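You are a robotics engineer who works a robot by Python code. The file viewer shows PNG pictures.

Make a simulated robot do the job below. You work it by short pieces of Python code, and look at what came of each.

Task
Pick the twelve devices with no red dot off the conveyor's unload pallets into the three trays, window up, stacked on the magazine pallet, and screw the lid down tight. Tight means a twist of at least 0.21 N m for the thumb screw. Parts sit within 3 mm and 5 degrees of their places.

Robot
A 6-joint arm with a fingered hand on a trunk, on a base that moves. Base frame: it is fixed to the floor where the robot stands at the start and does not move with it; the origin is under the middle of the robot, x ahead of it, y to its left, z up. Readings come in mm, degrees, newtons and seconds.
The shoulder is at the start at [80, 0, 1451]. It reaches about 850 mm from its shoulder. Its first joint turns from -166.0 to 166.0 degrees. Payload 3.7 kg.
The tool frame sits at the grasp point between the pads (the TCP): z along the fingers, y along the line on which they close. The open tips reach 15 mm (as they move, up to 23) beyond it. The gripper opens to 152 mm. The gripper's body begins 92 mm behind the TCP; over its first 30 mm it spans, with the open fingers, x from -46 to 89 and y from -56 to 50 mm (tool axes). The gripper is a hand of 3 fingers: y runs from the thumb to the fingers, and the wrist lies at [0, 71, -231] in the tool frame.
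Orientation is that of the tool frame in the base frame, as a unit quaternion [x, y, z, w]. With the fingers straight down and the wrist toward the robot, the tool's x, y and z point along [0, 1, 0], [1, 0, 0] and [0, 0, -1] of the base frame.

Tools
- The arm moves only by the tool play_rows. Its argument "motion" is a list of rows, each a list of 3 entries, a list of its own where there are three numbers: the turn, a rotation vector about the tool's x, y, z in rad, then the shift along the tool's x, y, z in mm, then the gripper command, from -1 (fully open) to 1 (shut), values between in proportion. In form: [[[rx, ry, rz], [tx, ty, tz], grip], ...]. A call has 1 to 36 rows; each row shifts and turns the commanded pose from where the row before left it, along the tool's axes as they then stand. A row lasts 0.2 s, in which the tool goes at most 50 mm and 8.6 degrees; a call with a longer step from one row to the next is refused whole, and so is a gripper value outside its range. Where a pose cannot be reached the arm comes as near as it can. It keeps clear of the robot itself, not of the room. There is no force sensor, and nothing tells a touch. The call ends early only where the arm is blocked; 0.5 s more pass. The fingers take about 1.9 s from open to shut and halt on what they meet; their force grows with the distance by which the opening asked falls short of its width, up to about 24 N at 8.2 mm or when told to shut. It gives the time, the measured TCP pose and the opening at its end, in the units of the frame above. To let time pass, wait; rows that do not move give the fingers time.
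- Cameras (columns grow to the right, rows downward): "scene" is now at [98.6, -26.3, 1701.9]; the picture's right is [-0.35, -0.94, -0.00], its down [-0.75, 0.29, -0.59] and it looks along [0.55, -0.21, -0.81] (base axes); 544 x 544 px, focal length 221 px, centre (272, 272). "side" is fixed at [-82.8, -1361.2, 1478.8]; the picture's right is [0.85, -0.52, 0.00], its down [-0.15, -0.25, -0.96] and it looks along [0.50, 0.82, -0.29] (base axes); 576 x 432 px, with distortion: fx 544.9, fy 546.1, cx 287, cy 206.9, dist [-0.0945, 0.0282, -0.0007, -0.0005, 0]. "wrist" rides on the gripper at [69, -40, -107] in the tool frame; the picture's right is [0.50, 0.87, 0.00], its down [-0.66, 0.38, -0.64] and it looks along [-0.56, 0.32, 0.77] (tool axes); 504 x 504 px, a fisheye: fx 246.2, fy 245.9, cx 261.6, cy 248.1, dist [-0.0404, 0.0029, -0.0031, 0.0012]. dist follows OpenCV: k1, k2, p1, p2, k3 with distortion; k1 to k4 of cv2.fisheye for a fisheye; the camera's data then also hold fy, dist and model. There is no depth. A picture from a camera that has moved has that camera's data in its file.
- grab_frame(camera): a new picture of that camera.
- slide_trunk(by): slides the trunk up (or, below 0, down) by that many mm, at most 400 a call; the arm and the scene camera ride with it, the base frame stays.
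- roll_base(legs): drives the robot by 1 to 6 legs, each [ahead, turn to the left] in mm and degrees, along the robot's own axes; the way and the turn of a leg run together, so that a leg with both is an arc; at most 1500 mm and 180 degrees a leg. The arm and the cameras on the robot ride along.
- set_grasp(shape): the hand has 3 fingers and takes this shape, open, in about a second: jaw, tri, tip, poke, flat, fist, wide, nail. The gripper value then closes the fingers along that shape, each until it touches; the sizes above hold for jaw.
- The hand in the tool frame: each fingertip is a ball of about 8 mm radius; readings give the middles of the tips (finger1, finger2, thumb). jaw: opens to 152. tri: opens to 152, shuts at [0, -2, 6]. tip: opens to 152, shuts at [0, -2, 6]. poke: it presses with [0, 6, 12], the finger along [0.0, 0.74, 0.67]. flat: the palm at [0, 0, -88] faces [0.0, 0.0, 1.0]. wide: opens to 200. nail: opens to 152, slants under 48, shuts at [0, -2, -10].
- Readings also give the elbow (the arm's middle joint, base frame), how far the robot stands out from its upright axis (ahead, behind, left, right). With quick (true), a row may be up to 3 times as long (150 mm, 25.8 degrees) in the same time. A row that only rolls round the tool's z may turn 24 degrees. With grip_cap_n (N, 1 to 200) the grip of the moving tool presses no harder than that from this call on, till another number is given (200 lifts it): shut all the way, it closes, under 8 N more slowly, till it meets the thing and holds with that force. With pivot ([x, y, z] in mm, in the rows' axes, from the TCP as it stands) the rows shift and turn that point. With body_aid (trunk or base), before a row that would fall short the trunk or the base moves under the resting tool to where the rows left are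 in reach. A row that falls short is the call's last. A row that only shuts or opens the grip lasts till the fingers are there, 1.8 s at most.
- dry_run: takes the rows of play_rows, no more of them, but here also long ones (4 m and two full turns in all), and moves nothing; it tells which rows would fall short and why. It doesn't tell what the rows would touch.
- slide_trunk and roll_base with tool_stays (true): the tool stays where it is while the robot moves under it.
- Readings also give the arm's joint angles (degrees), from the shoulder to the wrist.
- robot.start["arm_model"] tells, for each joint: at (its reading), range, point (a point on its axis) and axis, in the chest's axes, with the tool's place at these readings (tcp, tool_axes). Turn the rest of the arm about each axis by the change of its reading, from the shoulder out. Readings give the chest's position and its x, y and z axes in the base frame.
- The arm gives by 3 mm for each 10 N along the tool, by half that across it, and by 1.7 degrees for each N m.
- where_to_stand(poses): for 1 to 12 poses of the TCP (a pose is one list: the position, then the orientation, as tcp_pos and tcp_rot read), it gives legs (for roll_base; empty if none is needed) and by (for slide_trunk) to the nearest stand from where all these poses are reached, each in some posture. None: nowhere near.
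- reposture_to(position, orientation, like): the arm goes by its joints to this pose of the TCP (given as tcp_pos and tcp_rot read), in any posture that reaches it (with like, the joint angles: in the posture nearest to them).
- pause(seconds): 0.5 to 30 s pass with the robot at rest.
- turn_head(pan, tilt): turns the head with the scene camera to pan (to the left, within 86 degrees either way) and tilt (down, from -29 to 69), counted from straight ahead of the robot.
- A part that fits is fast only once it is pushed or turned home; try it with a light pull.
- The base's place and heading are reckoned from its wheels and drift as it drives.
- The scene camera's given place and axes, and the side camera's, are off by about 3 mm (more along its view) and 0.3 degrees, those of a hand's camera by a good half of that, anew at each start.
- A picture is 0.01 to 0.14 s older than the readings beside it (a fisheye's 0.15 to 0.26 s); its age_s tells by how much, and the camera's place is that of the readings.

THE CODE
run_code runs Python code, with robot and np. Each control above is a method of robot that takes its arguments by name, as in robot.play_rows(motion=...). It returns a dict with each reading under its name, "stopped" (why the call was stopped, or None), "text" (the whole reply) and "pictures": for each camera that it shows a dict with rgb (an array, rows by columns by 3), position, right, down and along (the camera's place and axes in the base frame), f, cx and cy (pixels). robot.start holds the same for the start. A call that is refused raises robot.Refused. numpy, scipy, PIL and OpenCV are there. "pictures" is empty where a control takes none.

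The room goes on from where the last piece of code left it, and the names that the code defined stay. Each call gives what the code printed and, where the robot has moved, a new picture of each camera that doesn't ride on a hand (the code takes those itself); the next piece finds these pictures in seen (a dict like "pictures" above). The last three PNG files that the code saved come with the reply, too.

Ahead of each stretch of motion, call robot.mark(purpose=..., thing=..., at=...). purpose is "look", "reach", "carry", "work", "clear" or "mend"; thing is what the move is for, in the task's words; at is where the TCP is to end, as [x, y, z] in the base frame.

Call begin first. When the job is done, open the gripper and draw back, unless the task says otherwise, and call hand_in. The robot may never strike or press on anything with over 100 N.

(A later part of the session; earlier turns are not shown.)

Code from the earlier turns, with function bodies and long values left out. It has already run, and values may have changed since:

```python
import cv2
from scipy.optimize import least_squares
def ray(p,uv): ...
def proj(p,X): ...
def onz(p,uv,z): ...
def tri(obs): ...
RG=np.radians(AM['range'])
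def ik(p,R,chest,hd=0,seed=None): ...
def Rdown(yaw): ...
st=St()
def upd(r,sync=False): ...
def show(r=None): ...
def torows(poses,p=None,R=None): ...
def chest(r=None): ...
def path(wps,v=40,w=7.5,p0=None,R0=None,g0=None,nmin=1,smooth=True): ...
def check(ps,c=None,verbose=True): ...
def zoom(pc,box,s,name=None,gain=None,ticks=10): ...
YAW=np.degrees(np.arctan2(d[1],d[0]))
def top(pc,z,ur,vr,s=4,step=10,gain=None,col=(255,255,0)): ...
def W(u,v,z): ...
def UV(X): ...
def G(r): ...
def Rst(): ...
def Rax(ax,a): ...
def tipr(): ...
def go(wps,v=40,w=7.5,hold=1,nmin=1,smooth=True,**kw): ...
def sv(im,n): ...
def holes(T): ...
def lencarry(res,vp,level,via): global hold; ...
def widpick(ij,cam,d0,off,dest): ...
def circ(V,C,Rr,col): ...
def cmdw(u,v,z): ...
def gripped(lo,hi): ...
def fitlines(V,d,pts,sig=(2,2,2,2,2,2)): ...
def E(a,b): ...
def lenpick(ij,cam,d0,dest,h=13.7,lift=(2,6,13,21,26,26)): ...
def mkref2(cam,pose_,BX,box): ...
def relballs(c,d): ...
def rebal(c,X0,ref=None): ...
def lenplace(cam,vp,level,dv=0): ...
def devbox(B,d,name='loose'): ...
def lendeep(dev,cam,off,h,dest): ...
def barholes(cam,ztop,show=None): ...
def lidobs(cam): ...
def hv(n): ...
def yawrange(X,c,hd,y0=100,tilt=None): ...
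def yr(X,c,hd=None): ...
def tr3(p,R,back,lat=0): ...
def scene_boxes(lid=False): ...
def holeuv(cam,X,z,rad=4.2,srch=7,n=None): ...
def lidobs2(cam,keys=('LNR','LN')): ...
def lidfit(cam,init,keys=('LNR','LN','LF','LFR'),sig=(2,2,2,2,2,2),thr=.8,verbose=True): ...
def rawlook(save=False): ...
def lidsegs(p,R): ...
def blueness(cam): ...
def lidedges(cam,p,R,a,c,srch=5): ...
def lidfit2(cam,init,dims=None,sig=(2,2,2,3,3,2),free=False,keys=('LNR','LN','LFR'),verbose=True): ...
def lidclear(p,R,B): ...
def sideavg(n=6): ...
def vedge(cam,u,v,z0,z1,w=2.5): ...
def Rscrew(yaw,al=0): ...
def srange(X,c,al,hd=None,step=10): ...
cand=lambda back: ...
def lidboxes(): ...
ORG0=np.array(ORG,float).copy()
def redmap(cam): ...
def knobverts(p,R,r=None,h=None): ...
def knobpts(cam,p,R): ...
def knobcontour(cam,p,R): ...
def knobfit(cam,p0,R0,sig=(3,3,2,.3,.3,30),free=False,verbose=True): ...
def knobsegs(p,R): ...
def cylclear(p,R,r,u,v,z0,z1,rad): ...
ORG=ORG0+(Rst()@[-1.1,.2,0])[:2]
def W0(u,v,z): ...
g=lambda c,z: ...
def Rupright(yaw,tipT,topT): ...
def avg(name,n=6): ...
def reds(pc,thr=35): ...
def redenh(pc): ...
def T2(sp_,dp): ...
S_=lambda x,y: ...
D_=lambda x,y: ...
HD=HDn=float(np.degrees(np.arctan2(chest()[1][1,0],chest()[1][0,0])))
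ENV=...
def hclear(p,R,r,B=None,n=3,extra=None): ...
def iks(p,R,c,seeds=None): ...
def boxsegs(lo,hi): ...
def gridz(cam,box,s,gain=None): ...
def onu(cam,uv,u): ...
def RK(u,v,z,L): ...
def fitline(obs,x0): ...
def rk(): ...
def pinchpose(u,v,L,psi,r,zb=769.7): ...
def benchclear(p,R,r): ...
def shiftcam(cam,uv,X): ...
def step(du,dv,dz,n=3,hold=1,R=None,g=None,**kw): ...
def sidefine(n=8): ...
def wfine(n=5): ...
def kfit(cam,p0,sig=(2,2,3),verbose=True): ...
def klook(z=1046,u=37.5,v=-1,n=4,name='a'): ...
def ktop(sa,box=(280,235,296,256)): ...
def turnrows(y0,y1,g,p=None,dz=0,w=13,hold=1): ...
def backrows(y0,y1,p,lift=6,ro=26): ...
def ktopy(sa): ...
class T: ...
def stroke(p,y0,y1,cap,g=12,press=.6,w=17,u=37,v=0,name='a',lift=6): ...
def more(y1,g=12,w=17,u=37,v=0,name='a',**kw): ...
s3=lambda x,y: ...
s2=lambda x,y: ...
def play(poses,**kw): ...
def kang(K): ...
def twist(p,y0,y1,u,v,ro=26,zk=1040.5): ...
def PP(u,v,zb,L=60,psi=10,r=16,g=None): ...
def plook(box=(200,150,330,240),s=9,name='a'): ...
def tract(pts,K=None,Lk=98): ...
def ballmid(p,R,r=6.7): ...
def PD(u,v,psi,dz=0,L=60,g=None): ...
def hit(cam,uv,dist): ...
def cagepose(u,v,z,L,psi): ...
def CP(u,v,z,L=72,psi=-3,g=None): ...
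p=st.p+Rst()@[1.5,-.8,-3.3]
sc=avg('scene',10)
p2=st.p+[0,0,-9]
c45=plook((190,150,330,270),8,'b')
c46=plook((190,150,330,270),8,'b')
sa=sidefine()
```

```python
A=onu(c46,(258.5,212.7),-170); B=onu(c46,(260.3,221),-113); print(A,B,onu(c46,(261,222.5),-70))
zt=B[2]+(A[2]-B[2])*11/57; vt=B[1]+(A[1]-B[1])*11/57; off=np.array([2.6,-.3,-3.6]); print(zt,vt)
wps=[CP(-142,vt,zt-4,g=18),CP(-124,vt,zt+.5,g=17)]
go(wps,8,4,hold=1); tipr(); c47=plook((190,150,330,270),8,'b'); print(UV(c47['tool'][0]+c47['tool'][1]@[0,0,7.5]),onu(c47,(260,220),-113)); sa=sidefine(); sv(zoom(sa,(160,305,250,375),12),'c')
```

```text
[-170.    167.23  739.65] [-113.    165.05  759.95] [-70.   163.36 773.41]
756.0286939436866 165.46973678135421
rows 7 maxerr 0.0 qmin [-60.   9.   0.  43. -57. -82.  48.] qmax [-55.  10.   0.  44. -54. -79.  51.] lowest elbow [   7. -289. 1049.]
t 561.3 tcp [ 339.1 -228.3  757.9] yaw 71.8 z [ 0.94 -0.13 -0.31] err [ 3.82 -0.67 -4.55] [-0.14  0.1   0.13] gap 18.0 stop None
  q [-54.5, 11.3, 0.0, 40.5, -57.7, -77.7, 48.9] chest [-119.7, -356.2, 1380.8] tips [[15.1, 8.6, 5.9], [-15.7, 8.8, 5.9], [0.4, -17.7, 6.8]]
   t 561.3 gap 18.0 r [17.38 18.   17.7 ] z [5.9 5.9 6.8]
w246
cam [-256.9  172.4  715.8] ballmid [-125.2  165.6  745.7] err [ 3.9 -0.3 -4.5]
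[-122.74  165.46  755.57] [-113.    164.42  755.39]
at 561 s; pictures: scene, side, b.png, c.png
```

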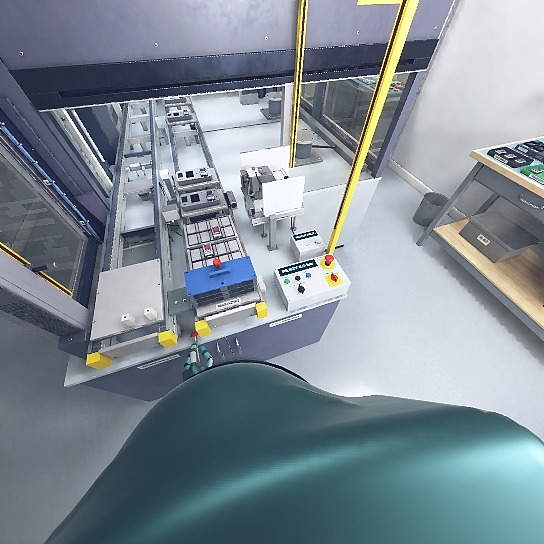

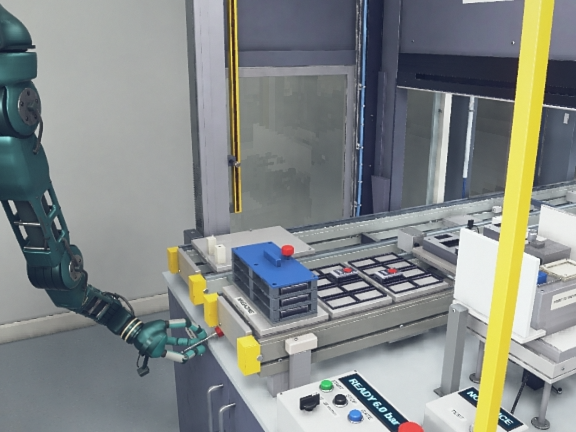

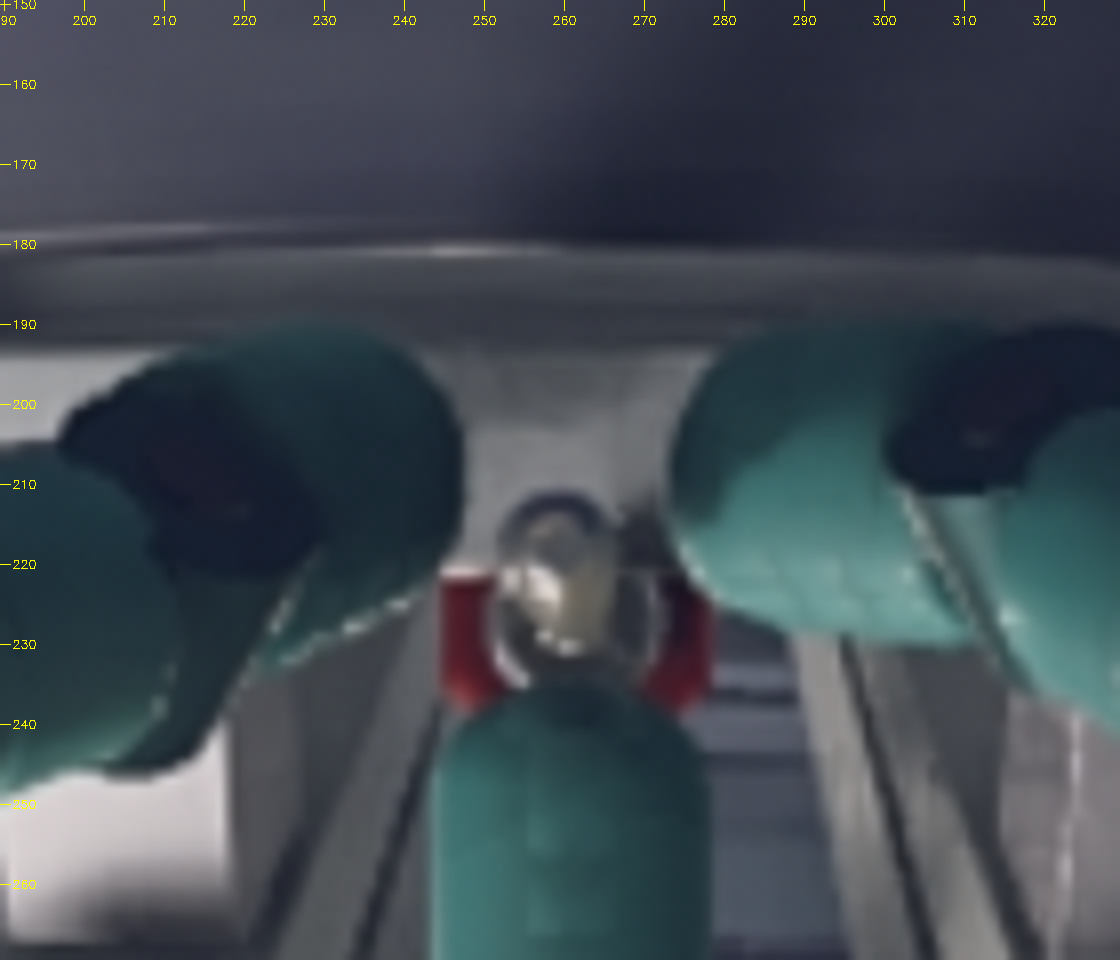

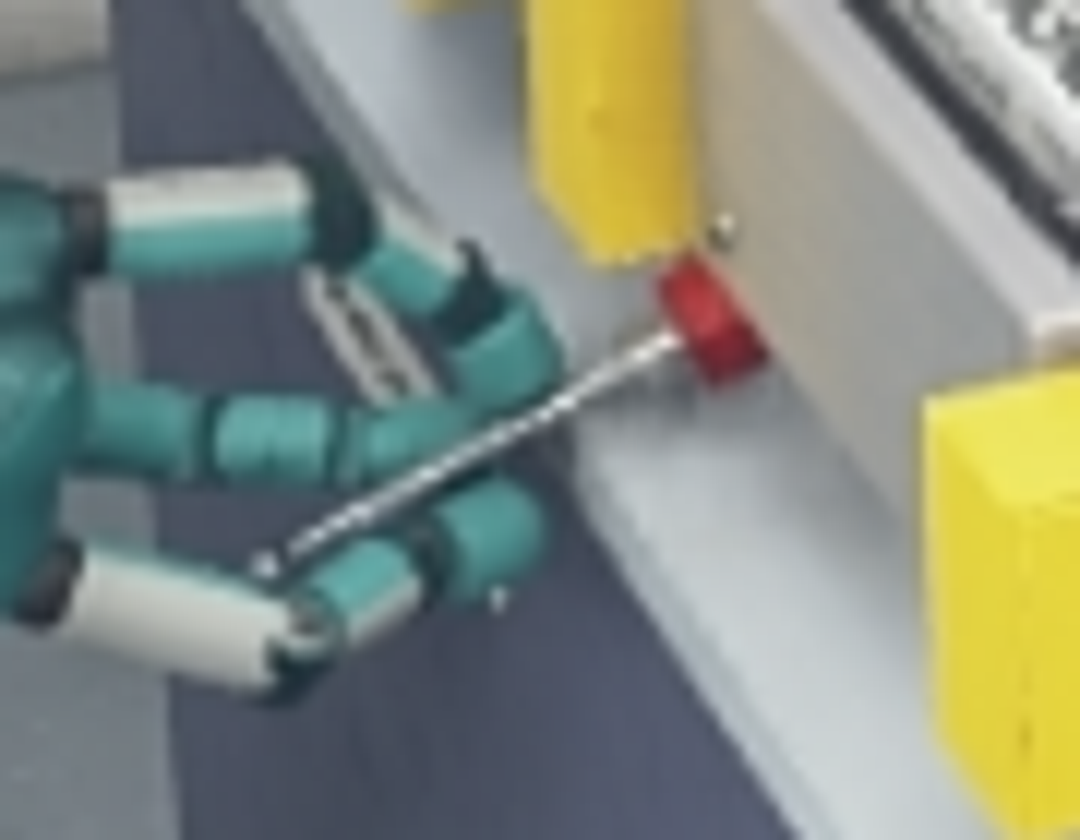

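```python
p=st.p+Rst()@[-.5,0,1.2]
play([(p,st.R,G(13)),(p,st.R,G(8)),(p,st.R,G(8))],grip_cap_n=200); tipr(); c48=plook((190,150,330,290),6,'b')
robot.mark(purpose='mend',thing='dropped thumb screw',at=W(60,330,935).tolist())
go([(p+Rst()@[-4,2,18],None,None),(p+Rst()@[-8,4,48],None,None)],v=9,hold=1); tipr(); c49=plook((190,150,330,290),6,'a'); sa=sidefine(); sv(zoom(sa,(160,285,250,360),12),'c')
```

```text
t 562.9 gap 2.0 r [10.6   9.53  7.1 ] z [6.  5.7 4.9]
w247
cam [-258.   173.1  718.1] ballmid [-125.7  166.1  753.7] err [ 2.7  0.2 -2. ]
rows 8 maxerr 0.0 qmin [-57.   3.   0.  46. -57. -89.  36.] qmax [-55.   9.   0.  66. -55. -80.  47.] lowest elbow [  -9. -319. 1042.]
t 565.0 tcp [ 329.  -223.3  806.5] yaw 71.8 z [ 0.94 -0.13 -0.32] err [ 1.83 -0.41 -5.15] [-0.26  0.42  0.23] gap 1.9 stop None
  q [-56.5, 3.1, 0.0, 65.1, -55.1, -88.2, 36.0] chest [-118.4, -355.0, 1380.1] tips [[9.4, 4.9, 6.0], [-5.0, 3.1, 3.4], [-0.1, -6.1, 5.5]]
   t 565.0 gap 1.9 r [10.6   5.88  6.1 ] z [6.  3.4 5.5]
w248
cam [-267.6  176.2  765.1] ballmid [-134.5  169.6  799.2] err [ 1.9 -0.2 -5.1]
at 565 s; pictures: scene, side, b.png, a.png, c.png
```

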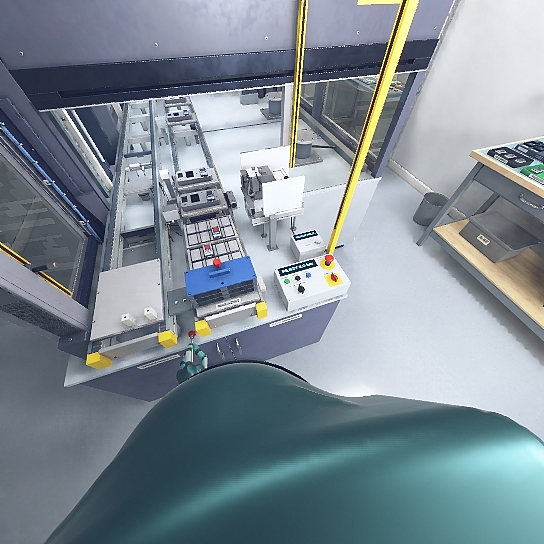

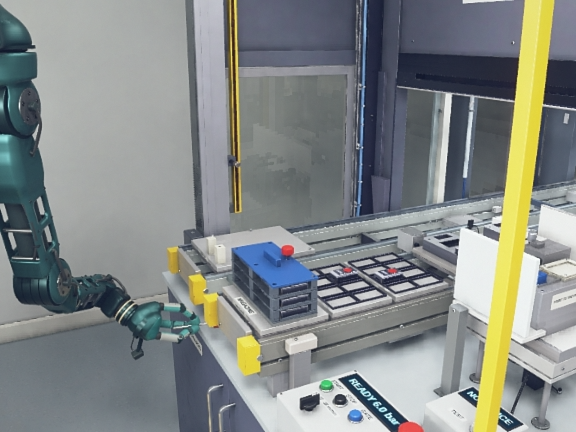

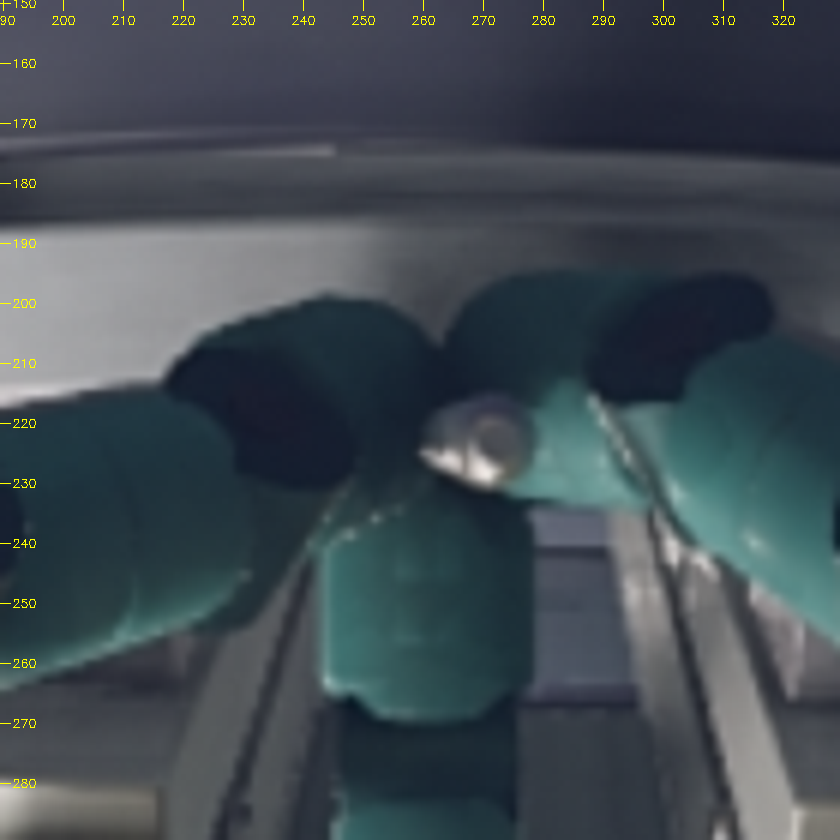

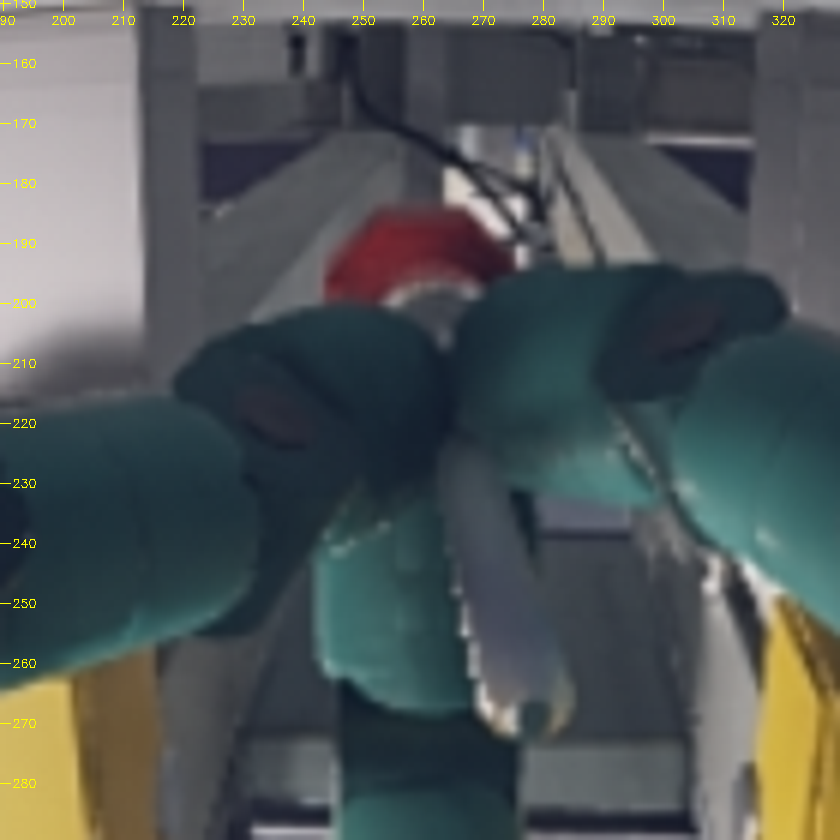

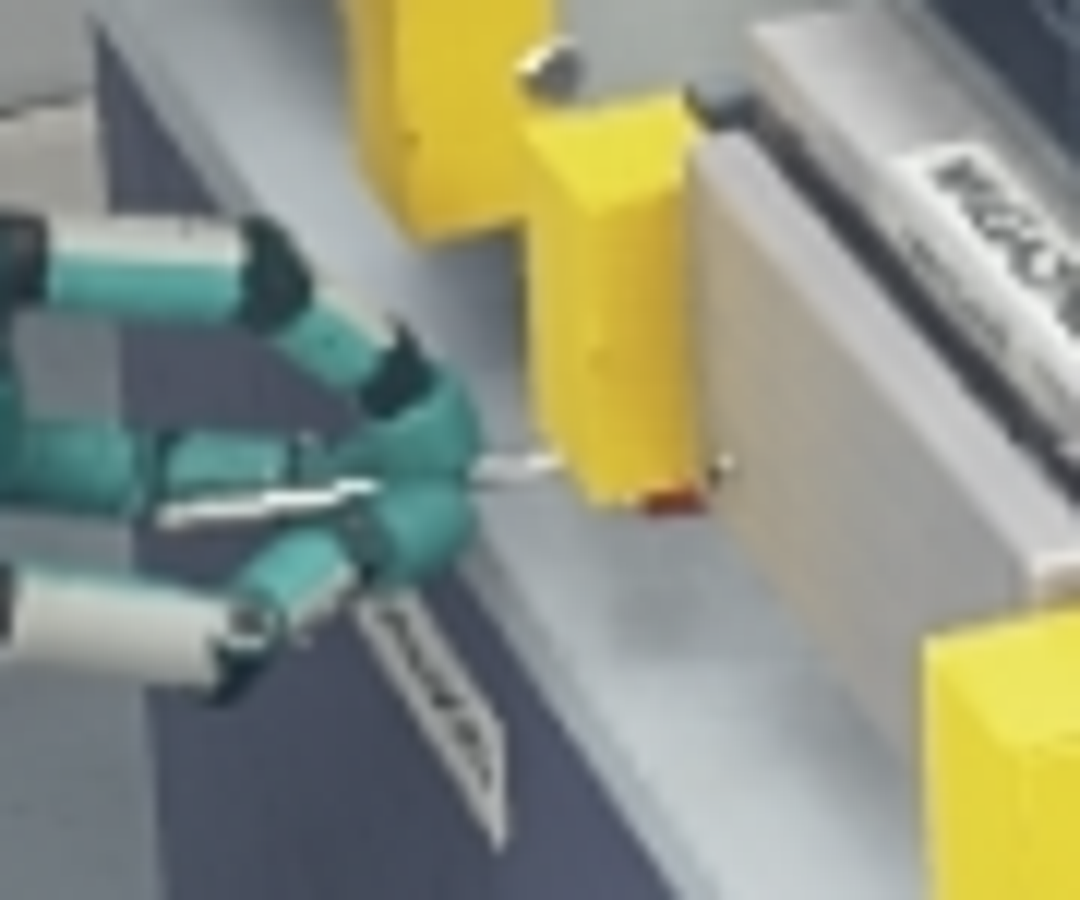

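```python
upd(robot.pause(seconds=1.5)); tipr(); print(st.r['fingertips']); c50=wfine(5)
sv(np.hstack([gridz(c,(225,175,305,285),8) for c in(c49,c50)]),'a')
```

```text
t 566.5 gap 2.0 r [10.6   6.57  6.1 ] z [6.  4.2 5.5]
[[9.4, 4.9, 6.0], [-5.9, 2.9, 4.2], [-0.1, -6.1, 5.5]]
w249
at 566 s; pictures: scene, side, a.png
```

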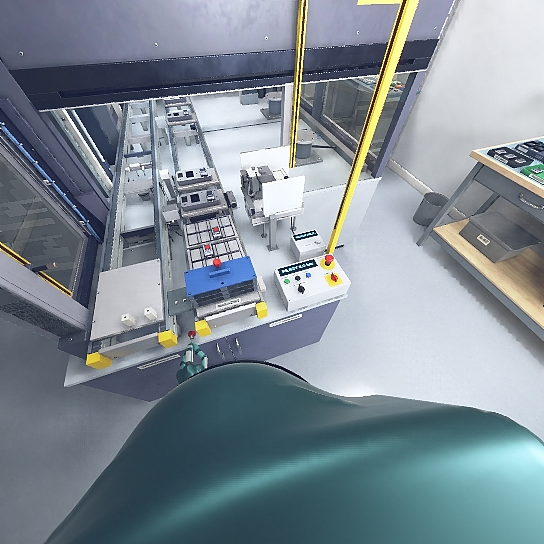

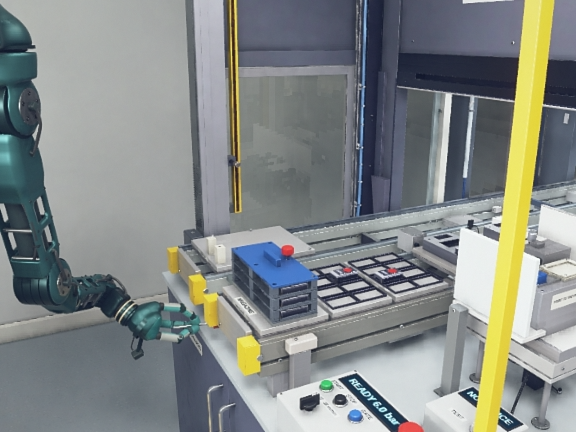

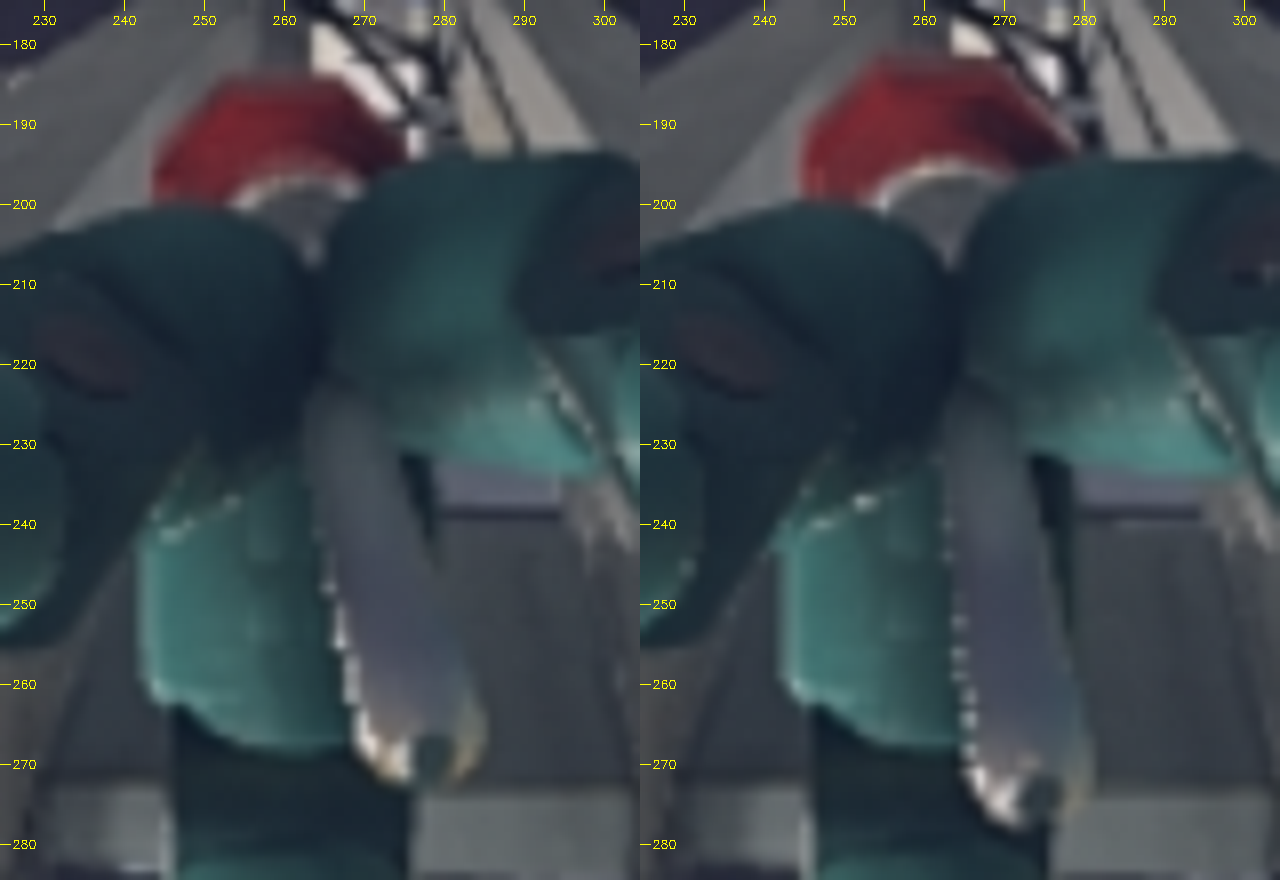

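```python
sc=avg('scene',8); sv(cv2.resize(sc['rgb'][60:420,0:300],None,fx=3.3,fy=3.3,interpolation=cv2.INTER_CUBIC),'a'); print(np.degrees(RG).round())
seeds=[[-30,10,0,100,-60,-50,-60],[0,30,0,80,0,-80,-150],[20,30,0,80,40,-80,-100],[20,30,0,80,-40,-80,0],[30,30,0,80,60,-80,100],[30,30,0,80,-80,-60,100]]
def Rgen(psi,L,k): return Rax([0,0,1],psi)@Rax([0,-1,0],L)@Rdown(60+120*k+YAW)
for zc_ in(1381,1476):
  c_=np.r_[chest()[0][:2],zc_]
  for psi in(-120,-90,-60,-30,0,30,60,90,120,150):
    out=[]
    for k in(0,1,2):
        s_=iks(W(100,330,935),Rgen(psi,52,k),c_,seeds=seeds[:4]); s_=[x for x in s_ if x[0][3]>25]; out.append(s_[0][0] if s_ else None)
    print(zc_,psi,out)
```

```text
[[-164.  164.]
 [ -66.  124.]
 [   0.    0.]
 [   2.  147.]
 [-164.  164.]
 [-115.   55.]
 [-172.  172.]]
1381 -120 [None, None, None]
1381 -90 [None, None, None]
1381 -60 [None, None, None]
1381 -30 [None, None, None]
1381 0 [None, None, [-30, 41, 0, 48, 20, -49, 68]]
1381 30 [[-34, 44, 0, 41, -41, -66, -28], None, [-20, 45, 0, 39, 41, -67, 25]]
1381 60 [[-24, 41, 0, 47, -18, -48, -71], None, None]
1381 90 [None, None, None]
1381 120 [None, None, None]
1381 150 [None, None, None]
1476 -120 [None, None, None]
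1476 -90 [None, None, None]
1476 -60 [None, None, None]
1476 -30 [None, None, None]
1476 0 [None, None, None]
1476 30 [None, None, None]
1476 60 [None, None, None]
1476 90 [None, None, None]
1476 120 [None, None, None]
1476 150 [None, None, None]
at 566 s; pictures: a.png
```

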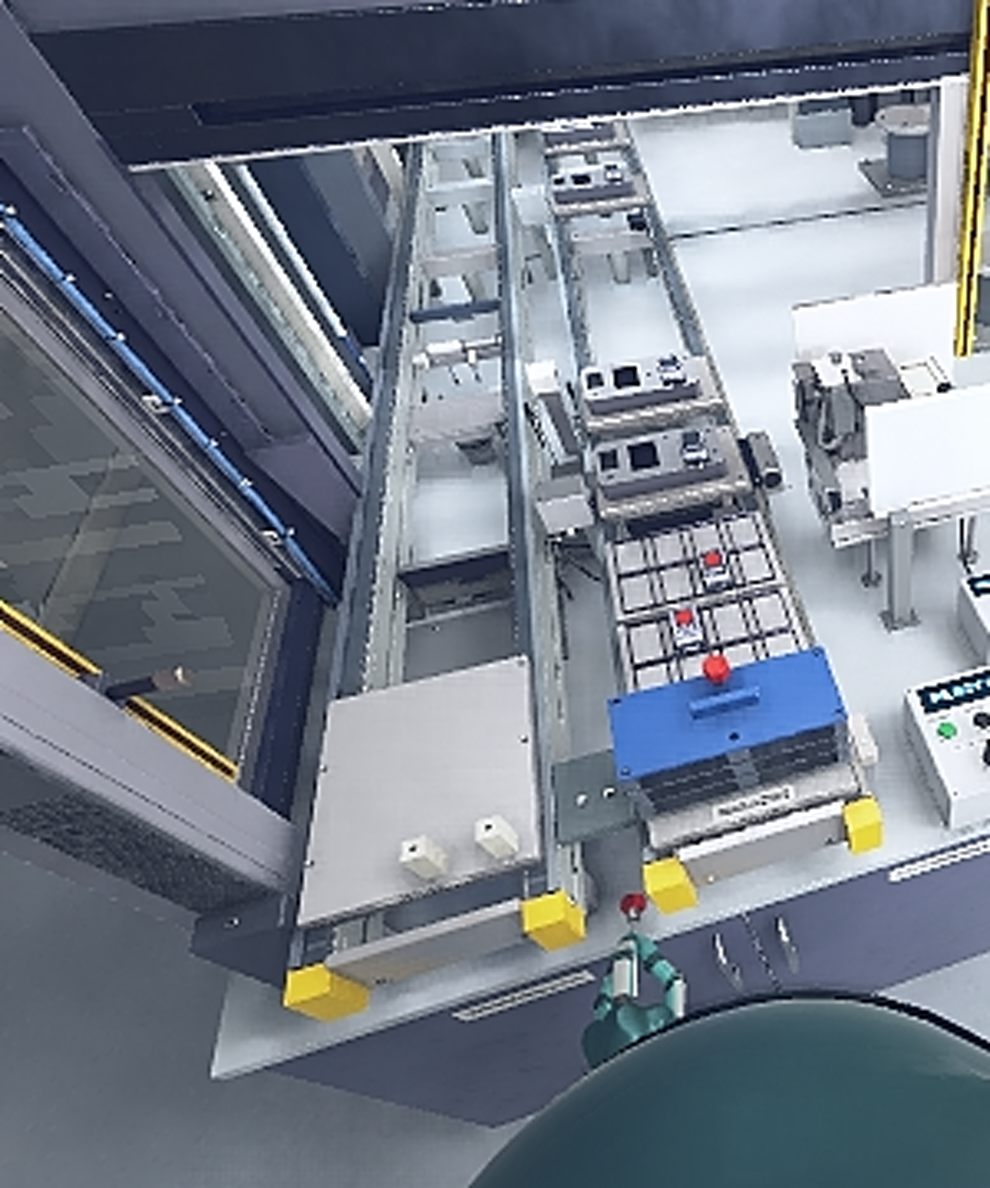

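```python
import time; t0=time.time()
def scan(X,L,k,c_,psis,seed):
    ok=[]
    for psi in psis:
        best=None
        for sd in seed:
            q,e=ik(W(*X),Rgen(psi,L,k),c_,HDn,np.radians(sd)); d=np.degrees(q)
            if e<.1 and d[3]>32 and d[5]>-112 and abs(d[6])<168: best=d; break
        if best is not None: ok.append(psi)
    return ok
sds=[[0,30,0,80,0,-80,-60],[0,30,0,80,0,-80,120]]
fwv=np.r_[np.cos(np.radians(HDn)),np.sin(np.radians(HDn)),0]
for fwd,zc_ in((0,1381),(0,1281),(150,1381)):
    c_=np.r_[chest()[0][:2],zc_]+fwv*fwd; print('fwd',fwd,zc_,UV(c_).round())
    for k in(0,1,2):
        print('  k',k,'lay L25',scan((70,310,985),25,k,c_,range(60,331,30),sds),'pick L52',scan((30,310,938),52,k,c_,range(-75,121,15),sds))
print(time.time()-t0)
```

```text
fwd 0 1381 [-574.   -1. 1381.]
  k 0 lay L25 [60, 90] pick L52 [0, 15, 30, 45, 60, 75, 90, 105]
  k 1 lay L25 [60] pick L52 [-15, 0, 15, 30, 45, 60, 75]
  k 2 lay L25 [330] pick L52 [-45, -30, -15, 0, 15, 30, 45, 60]
fwd 0 1281 [-574.   -1. 1281.]
  k 0 lay L25 [60, 90, 120] pick L52 [0, 15, 30, 45, 60, 75, 90, 105, 120]
  k 1 lay L25 [60, 90, 330] pick L52 [-30, -15, 0, 15, 45, 60, 75, 90]
  k 2 lay L25 [300, 330] pick L52 [-60, -45, -30, -15, 0, 15, 30, 45, 60]
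fwd 150 1381 [-424.    3. 1381.]
  k 0 lay L25 [60, 90, 120, 180] pick L52 [15, 30, 45, 60, 75, 90, 105, 120]
  k 1 lay L25 [60, 90, 120, 300, 330] pick L52 [-30, -15, 0, 15, 30, 45, 60, 75, 90, 105]
  k 2 lay L25 [240, 300, 330] pick L52 [-60, -45, -30, -15, 0, 15, 30, 45, 60]
15.945669412612915
at 566 s; pictures: none, as the robot has not moved
```

```python
P_=lambda x,y:(x/3.3-.35,60+y/3.3-.35)
print('bench corner',UV(onz(sc,P_(213,1077),760)),'post foot',UV(onz(sc,[P_(283,975),P_(190,955)],760)),'wall foot',UV(onz(sc,[P_(300,830),P_(335,610)],760)))
sd=sidefine(4); s_=dict(sd); s_['position']=np.array(sd['position'])+np.r_[ORG-ORG0,0]
for n,a,b in(('curtain bottom',P_(236,776),(238,211.5)),('curtain bracket',P_(180,677),(237.5,163.5)),('post block',P_(190,928),(184.5,232))):
    X,e=tri([(sc,a),(s_,b)]); print(n,UV(X).round(),np.round(e,1).tolist())
def one(X,R,c_):
    for sd_2 in sds:
        q,e=ik(W(*X),R,c_,HDn,np.radians(sd_2))
        if e<.1 and np.degrees(q[3])>20: return np.degrees(q).round().astype(int).tolist()
for zc_ in(1281,1221):
    c_=np.r_[chest()[0][:2],zc_]
    for psi in(115,125,135):
        print(zc_,psi,'lay',[one((100,282,z),Rgen(psi,L,0),c_) for z,L in((1000,25),(950,25),(950,35))],'pick',[one((72,322,938),Rgen(psi-180,L,2),c_) for L in(48,56)])
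```

```text
bench corner [[-104.39  628.49  760.  ]] post foot [[-10.76 572.76 760.  ]
 [ 50.66 679.98 760.  ]] wall foot [[187.08 578.53 760.  ]
 [603.67 576.62 760.  ]]
curtain bottom [121. 508. 966.] [[0.0, 0.1], [0.1, -0.1]]
curtain bracket [  96.  436. 1136.] [[0.0, 0.1], [0.1, -0.1]]
post block [-29. 555. 916.] [[0.7, 4.2], [3.5, -2.6]]
1281 115 lay [[-17, 72, 0, 29, 6, -67, -149], None, None] pick [None, None]
1281 125 lay [None, None, None] pick [None, None]
1281 135 lay [None, None, None] pick [[-41, 56, 0, 41, -22, -62, 137], [-43, 56, 0, 36, -32, -58, 141]]
1221 115 lay [[-17, 76, 0, 32, 5, -75, -148], [-17, 73, 0, 30, 6, -69, -149], None] pick [None, None]
1221 125 lay [None, None, None] pick [[-42, 68, 0, 29, -28, -66, 148], None]
1221 135 lay [None, None, None] pick [[-41, 58, 0, 51, -20, -72, 132], [-43, 57, 0, 48, -29, -69, 134]]
at 566 s; pictures: none, as the robot has not moved
```

```python
for fwd in(100,150,200):
    c_=np.r_[chest()[0][:2],1381]+fwv*fwd; ch=c_.copy(); ch[2]=1476
    print('fwd',fwd,'hole',[one((-38,0,z),Rscrew(y),ch) for z,y in((1130,165),(1130,140),(1130,110),(1045,165))])
    for psi in(120,135,150):
        print('  ',psi,'lay',[one((70-62*np.cos(np.radians(psi)),340-62*np.sin(np.radians(psi)),z),Rgen(psi,L,0),c_) for z,L in((1000,25),(950,25),(950,35))],'pick',[one((75,332,938),Rgen(psi-180,L,2),c_) for L in(48,56)])
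```

```text
fwd 100 hole [[-1, 15, 0, 134, -12, -110, -170], [-6, 17, 0, 130, -31, -114, -154], None, [-1, 5, 0, 124, -11, -90, -166]]
   120 lay [[-21, 43, 0, 70, 6, -79, -149], [-21, 41, 0, 62, 7, -70, -150], [-17, 42, 0, 57, 18, -68, -153]] pick [None, None]
   135 lay [[-20, 51, 0, 53, 15, -74, -166], [-20, 51, 0, 43, 16, -64, -169], None] pick [[-49, 39, 0, 55, -27, -62, 147], [-51, 40, 0, 47, -38, -59, 153]]
   150 lay [None, None, None] pick [[-47, 31, 0, 70, -15, -62, 126], [-50, 30, 0, 67, -26, -57, 130]]
fwd 150 hole [[-1, 9, 0, 144, -13, -114, -171], None, None, [-1, -3, 0, 133, -11, -92, -166]]
   120 lay [[-23, 35, 0, 86, 5, -87, -147], [-23, 32, 0, 80, 5, -78, -147], [-18, 32, 0, 76, 16, -76, -149]] pick [[-54, 42, 0, 49, -36, -70, 167], None]
   135 lay [[-22, 41, 0, 74, 14, -83, -162], [-22, 39, 0, 67, 14, -75, -164], [-18, 42, 0, 57, 25, -73, -166]] pick [[-53, 32, 0, 68, -28, -69, 148], [-56, 33, 0, 61, -38, -67, 152]]
   150 lay [None, None, [-19, 59, 0, 22, 33, -64, 171]] pick [[-51, 24, 0, 81, -18, -68, 130], [-55, 24, 0, 77, -28, -63, 133]]
fwd 200 hole [None, None, None, [-2, -12, 0, 142, -12, -91, -166]]
   120 lay [[-25, 28, 0, 99, 3, -93, -144], [-25, 24, 0, 93, 3, -84, -145], [-20, 24, 0, 90, 15, -81, -145]] pick [[-58, 35, 0, 63, -37, -78, 167], [-61, 38, 0, 51, -45, -77, 171]]
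   135 lay [[-24, 33, 0, 89, 12, -90, -158], [-24, 30, 0, 83, 12, -81, -160], [-20, 32, 0, 76, 23, -80, -161]] pick [[-58, 26, 0, 77, -30, -75, 151], [-61, 27, 0, 71, -39, -73, 154]]
   150 lay [[-24, 39, 0, 77, 20, -88, -172], None, None] pick [[-57, 19, 0, 89, -21, -72, 134], [-60, 19, 0, 85, -31, -69, 137]]
at 566 s; pictures: none, as the robot has not moved
```

```python
t=c50['tool']; o=t[1].T@(c50['position']-t[0])
def rayT(cam,uv): return cam['tool'][1].T@ray(cam,uv)[0]
def f(x):
    C=np.array([x[0],x[1],6]); d=np.array([x[2],x[3],1]); d/=np.linalg.norm(d); P=np.array([C-d*x[4],C+d*(101-x[4])]); uv=proj(c50,P@t[1].T+t[0]); rk=14*246/np.linalg.norm(P[1]-o)
    return np.r_[uv[0]-[273.5,272.5],uv[1]-[261.3,197.3],(x[0]-2.4)/.5,(x[1]-1.4)/.5,(rk*.96-16.3)/.5,(x[4]-47)/3]
x=least_squares(f,[2.4,1.4,0,0,47]).x; print(x.round(2),f(x).round(1)); C1=np.array([x[0],x[1],6]); D1=np.array([x[2],x[3],1]); D1/=np.linalg.norm(D1); S1=x[4]; print('world dir',Rst().T@t[1]@D1)
SCR1=np.array([np.r_[C1+D1*(s_-S1),2.8 if s_<88 else 8 if s_<101 else 14] for s_ in list(range(0,88,8))+[94,104,108]])
ENV['bracket']=([70,425,1110],[125,520,1165]); ENV['curtain']=([95,490,960],[145,530,2000]); ENV['post']=([-35,550,760],[90,690,2000])
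p0=st.p.copy(); hov=W(72,338,1052)-fwv*150-Rgen(135,25,0)@[0,0,6]
wps=[(W(-146,171,870),Rgen(0,68,0),None),(W(-140,174,975),Rgen(10,56,0),None),(W(-105,235,1048),Rgen(55,38,0),None),(hov,Rgen(135,25,0),None)]; v=[20,24,24,20]
ps=path(wps,v,6.5); e,Q,EL=check(ps); print(Q[::3].round()); print([hclear(p_-[0,0,4],R_,8,n=1,extra=SCR1)[0][:3] for p_,R_,g_ in ps]); print(UV(hov))
print([hclear(hov+fwv*d_-[0,0,4],Rgen(135,25,0),8,n=1,extra=SCR1)[0][:3] for d_ in range(0,151,25)]); print(robot.dry_run(motion=torows(ps[:36]))['text'][:200])
```

```text
[ 2.33  1.7  -0.2   0.06 47.26] [-0.2 -0.2 -0.3 -0.2 -0.1  0.6  2.4  0.1]
world dir [ 0.99 -0.1  -0.12]
rows 29 maxerr 0.0 qmin [ -57.   -5.    0.   71.  -55. -112. -154.] qmax [-27.  42.   0. 130.  10. -90.  33.] lowest elbow [ -35. -355. 1037.]
[[ -57.    1.    0.   71.  -55.  -90.   33.]
 [ -55.   -4.    0.   93.  -53.  -98.   14.]
 [ -50.   -4.    0.  116.  -51. -106.  -15.]
 [ -43.   -0.    0.  127.  -46. -109.  -44.]
 [ -36.    9.    0.  129.  -37. -111.  -71.]
 [ -31.   18.    0.  124.  -27. -112.  -90.]
 [ -28.   23.    0.  118.  -17. -106. -106.]
 [ -27.   28.    0.  110.   -7. -101. -121.]
 [ -27.   35.    0.   99.    2.  -98. -137.]
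 [ -28.   41.    0.   87.    9.  -95. -152.]]
[(26.0, 'railR', 6), (24.4, 'capL', 0), (23.4, 'capL', 0), (23.7, 'capL', 0), (23.7, 'capL', 0), (21.8, 'capL', 6), (21.0, 'railL', 6), (27.5, 'railL', 6), (32.7, 'railL', 6), (39.5, 'railL', 6), (33.2, 'h1', 6), (27.2, 'h1', 6), (26.5, 'h1', 6), (29.5, 'h1', 6), (32.0, 'h1', 6), (34.7, 'h1', 6), (38.9, 'h1', 6), (39.9, 'h2', 6), (39.1, 'h2', 6), (39.8, 'h2', 6), (41.4, 'h2', 6), (43.1, 'h2', 6), (44.9, 'h2', 6), (46.7, 'h2', 6), (48.7, 'h2', 6), (51.0, 'h2', 6), (53.5, 'h2', 6), (55.4, 'h2', 6), (56.3, 'h2', 6)]
[ -76.14  331.89 1057.44]
[(56.3, 'h2', 6), (37.5, 'h2', 6), (25.9, 'h2', 6), (25.2, 'h2', 6), (29.4, 'h2', 6), (44.5, 'h2', 6), (58.0, 'bracket', 1)]
every row is in reach
fingertips at the last pose, as now bent (base frame): [[405.0, -75.0, 1045.0], [406.0, -61.0, 1052.0], [415.0, -64.0, 1047.0]]
at 566 s; pictures: scene, side
```

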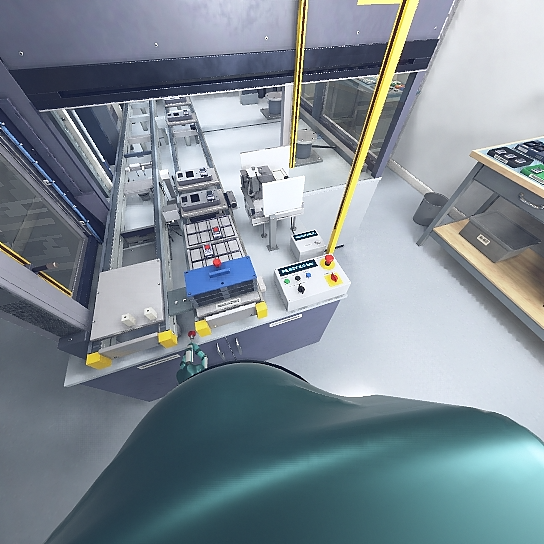

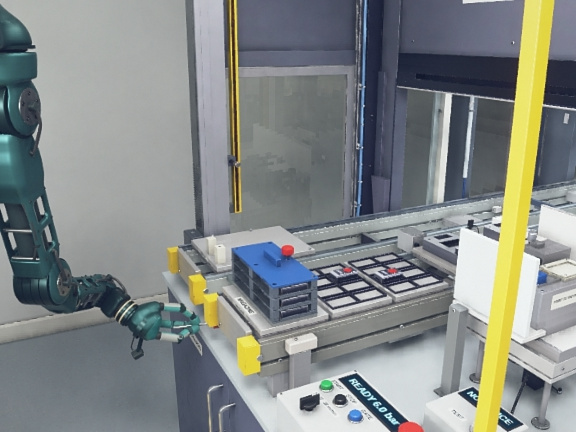

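```python
hov=W(-25,335,1058)
wps=[(W(-146,171,870),Rgen(0,68,0),None),(W(-135,176,978),Rgen(10,55,0),None),(W(-70,245,1048),Rgen(58,37,0),None),(hov,Rgen(130,25,0),None)]; v=[20,24,24,20]
ps=path(wps,v,6.5); e,Q,EL=check(ps); cl=[hclear(p_-[0,0,4],R_,8,n=1,extra=SCR1)[0][0] for p_,R_,g_ in ps]; print(min(cl),[hclear(hov+fwv*d_-[0,0,4],Rgen(130,25,0),8,n=1,extra=SCR1)[0][:3] for d_ in range(0,151,50)])
d_=robot.dry_run(motion=torows(ps[:36]))['text']; print(d_[:100])
if d_.startswith('every') and min(cl)>12:
    go(wps,v,6.5,hold=0); tipr(); c51=wfine(4); sv(np.hstack([gridz(c,(215,165,315,300),6) for c in(c50,c51)]),'a')
```

```text
rows 28 maxerr 0.0 qmin [ -57.   -5.    0.   71.  -55. -110. -152.] qmax [-25.  49.   0. 127.   9. -87.  33.] lowest elbow [ -34. -354. 1037.]
11.0 [(27.9, 'h2', 6), (33.4, 'h2', 6), (54.2, 'bracket', 1), (51.7, 'bracket', 1)]
every row is in reach
fingertips at the last pose, as now bent (base frame): [[456.0, -76.0, 1045.0]
at 566 s; pictures: scene, side
```

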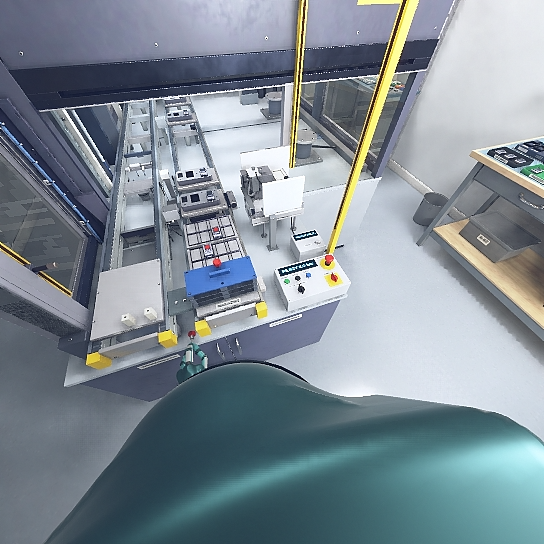

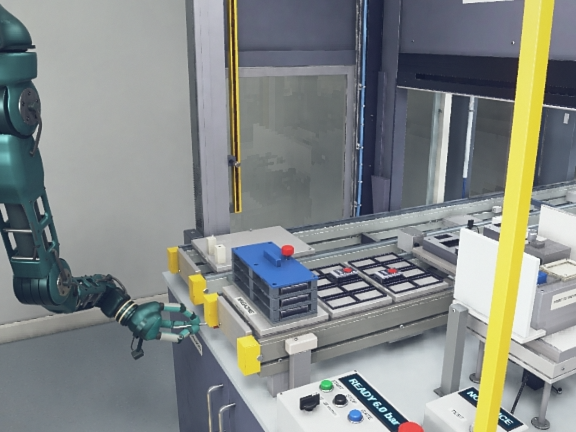

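```python
hov=W(-25,335,1060)
wps=[(W(-146,171,870),Rgen(0,68,0),None),(W(-138,173,995),Rgen(8,54,0),None),(W(-75,228,1066),Rgen(55,34,0),None),(hov,Rgen(130,25,0),None)]; v=[20,24,24,20]
ps=path(wps,v,6.5); e,Q,EL=check(ps)
Dd=np.array([.17,-.1,1]); Dd/=np.linalg.norm(Dd); SCRd=np.array([np.r_[C1+Dd*(s_-S1),2.8 if s_<88 else 8 if s_<101 else 14] for s_ in list(range(0,88,8))+[94,104,108]])
cl=[hclear(p_-[0,0,4],R_,8,n=1,extra=np.vstack([SCR1,SCRd]))[0][0] for p_,R_,g_ in ps]; print(cl)
d_=robot.dry_run(motion=torows(ps[:36]))['text']; print(d_[:100])
if d_.startswith('every') and min(cl)>12:
    go(wps,v,6.5,hold=0); tipr(); c51=wfine(4); sv(np.hstack([gridz(c,(215,165,315,300),6) for c in(c50,c51)]),'a')
```

```text
rows 29 maxerr 3.0 qmin [ -57.   -4.    0.   71.  -55. -115. -152.] qmax [-25.  49.   0. 130.   9. -87.  33.] lowest elbow [ -33. -353. 1037.]
[7.9, 22.2, 23.4, 23.7, 23.0, 21.5, 20.2, 22.6, 29.8, 35.6, 42.7, 36.9, 32.5, 30.0, 27.0, 26.0, 24.8, 23.1, 21.7, 22.0, 24.2, 24.5, 19.9, 16.9, 15.5, 14.3, 13.0, 12.0, 11.9]
every row is in reach
fingertips at the last pose, as now bent (base frame): [[456.0, -76.0, 1047.0]
at 566 s; pictures: scene, side
```

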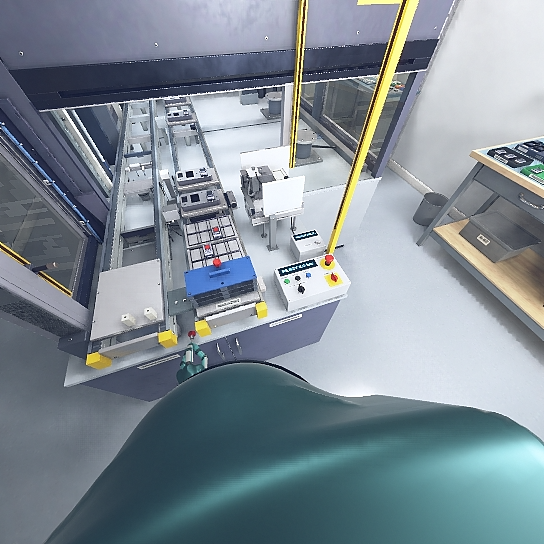

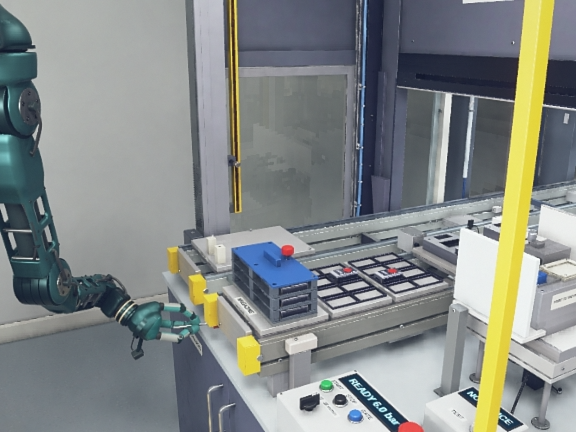

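```python
best=None
for u2,v2,z2,ps2,L2 in((-75,228,1058,40,44),(-75,250,1060,45,42),(-70,260,1058,50,40),(-85,245,1055,35,46),(-60,250,1060,40,42)):
    w_=[(W(-146,171,870),Rgen(0,68,0),None),(W(-136,175,990),Rgen(8,56,0),None),(W(u2,v2,z2),Rgen(ps2,L2,0),None),(W(-25,335,1062),Rgen(130,25,0),None)]
    ps=path(w_,v,6.5); e,Q,EL=check(ps,verbose=False); cl=min(hclear(p_-[0,0,4],R_,8,n=1,extra=np.vstack([SCR1,SCRd]))[0][0] for p_,R_,g_ in ps[1:]); print(round(e,2),Q[:,5].min().round(1),cl,len(ps))
    if e<.1 and cl>10 and (best is None or Q[:,5].min()>best[0]): best=(Q[:,5].min(),w_)
if best and best[0]>-112.5:
    go(best[1],v,6.5,hold=0); tipr(); c51=wfine(4); sv(np.hstack([gridz(c,(215,165,315,300),6) for c in(c50,c51)]),'a')
```

```text
0.0 -112.9 13.6 29
0.0 -112.9 13.9 29
0.0 -112.8 13.9 29
0.0 -113.7 13.9 29
0.0 -113.4 10.2 29
at 566 s; pictures: none, as the robot has not moved
```

```python
ps=path(best[1],v,6.5); d_=robot.dry_run(motion=torows(ps[:36]))['text']; print(d_[:60])
if d_.startswith('every'):
    go(best[1],v,6.5,hold=0); tipr(); c51=wfine(4); sv(np.hstack([gridz(c,(215,165,315,300),6) for c in(c50,c51)]),'a')
```

```text
every row is in reach
fingertips at the last pose, as now be
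rows 29 maxerr 0.0 qmin [ -57.   -4.    0.   71.  -55. -113. -152.] qmax [-26.  49.   0. 127.   9. -88.  33.] lowest elbow [ -33. -353. 1037.]
t 572.8 tcp [ 460.7  -69.1 1057.9] yaw -172.7 z [-0.24  0.34 -0.91] err [ 2.02  0.09 -4.1 ] [-0.09 -0.1   0.03] gap 2.4 stop None
  q [-26.1, 49.1, 0.0, 70.1, 8.5, -86.3, -152.7] chest [-118.5, -354.9, 1380.1] tips [[4.8, 3.2, 4.4], [-9.9, 6.4, 7.0], [0.4, -3.6, 3.7]]
   t 572.8 gap 2.4 r [ 5.77 11.79  3.62] z [4.4 7.  3.7]
w250
at 573 s; pictures: scene, side, a.png
```

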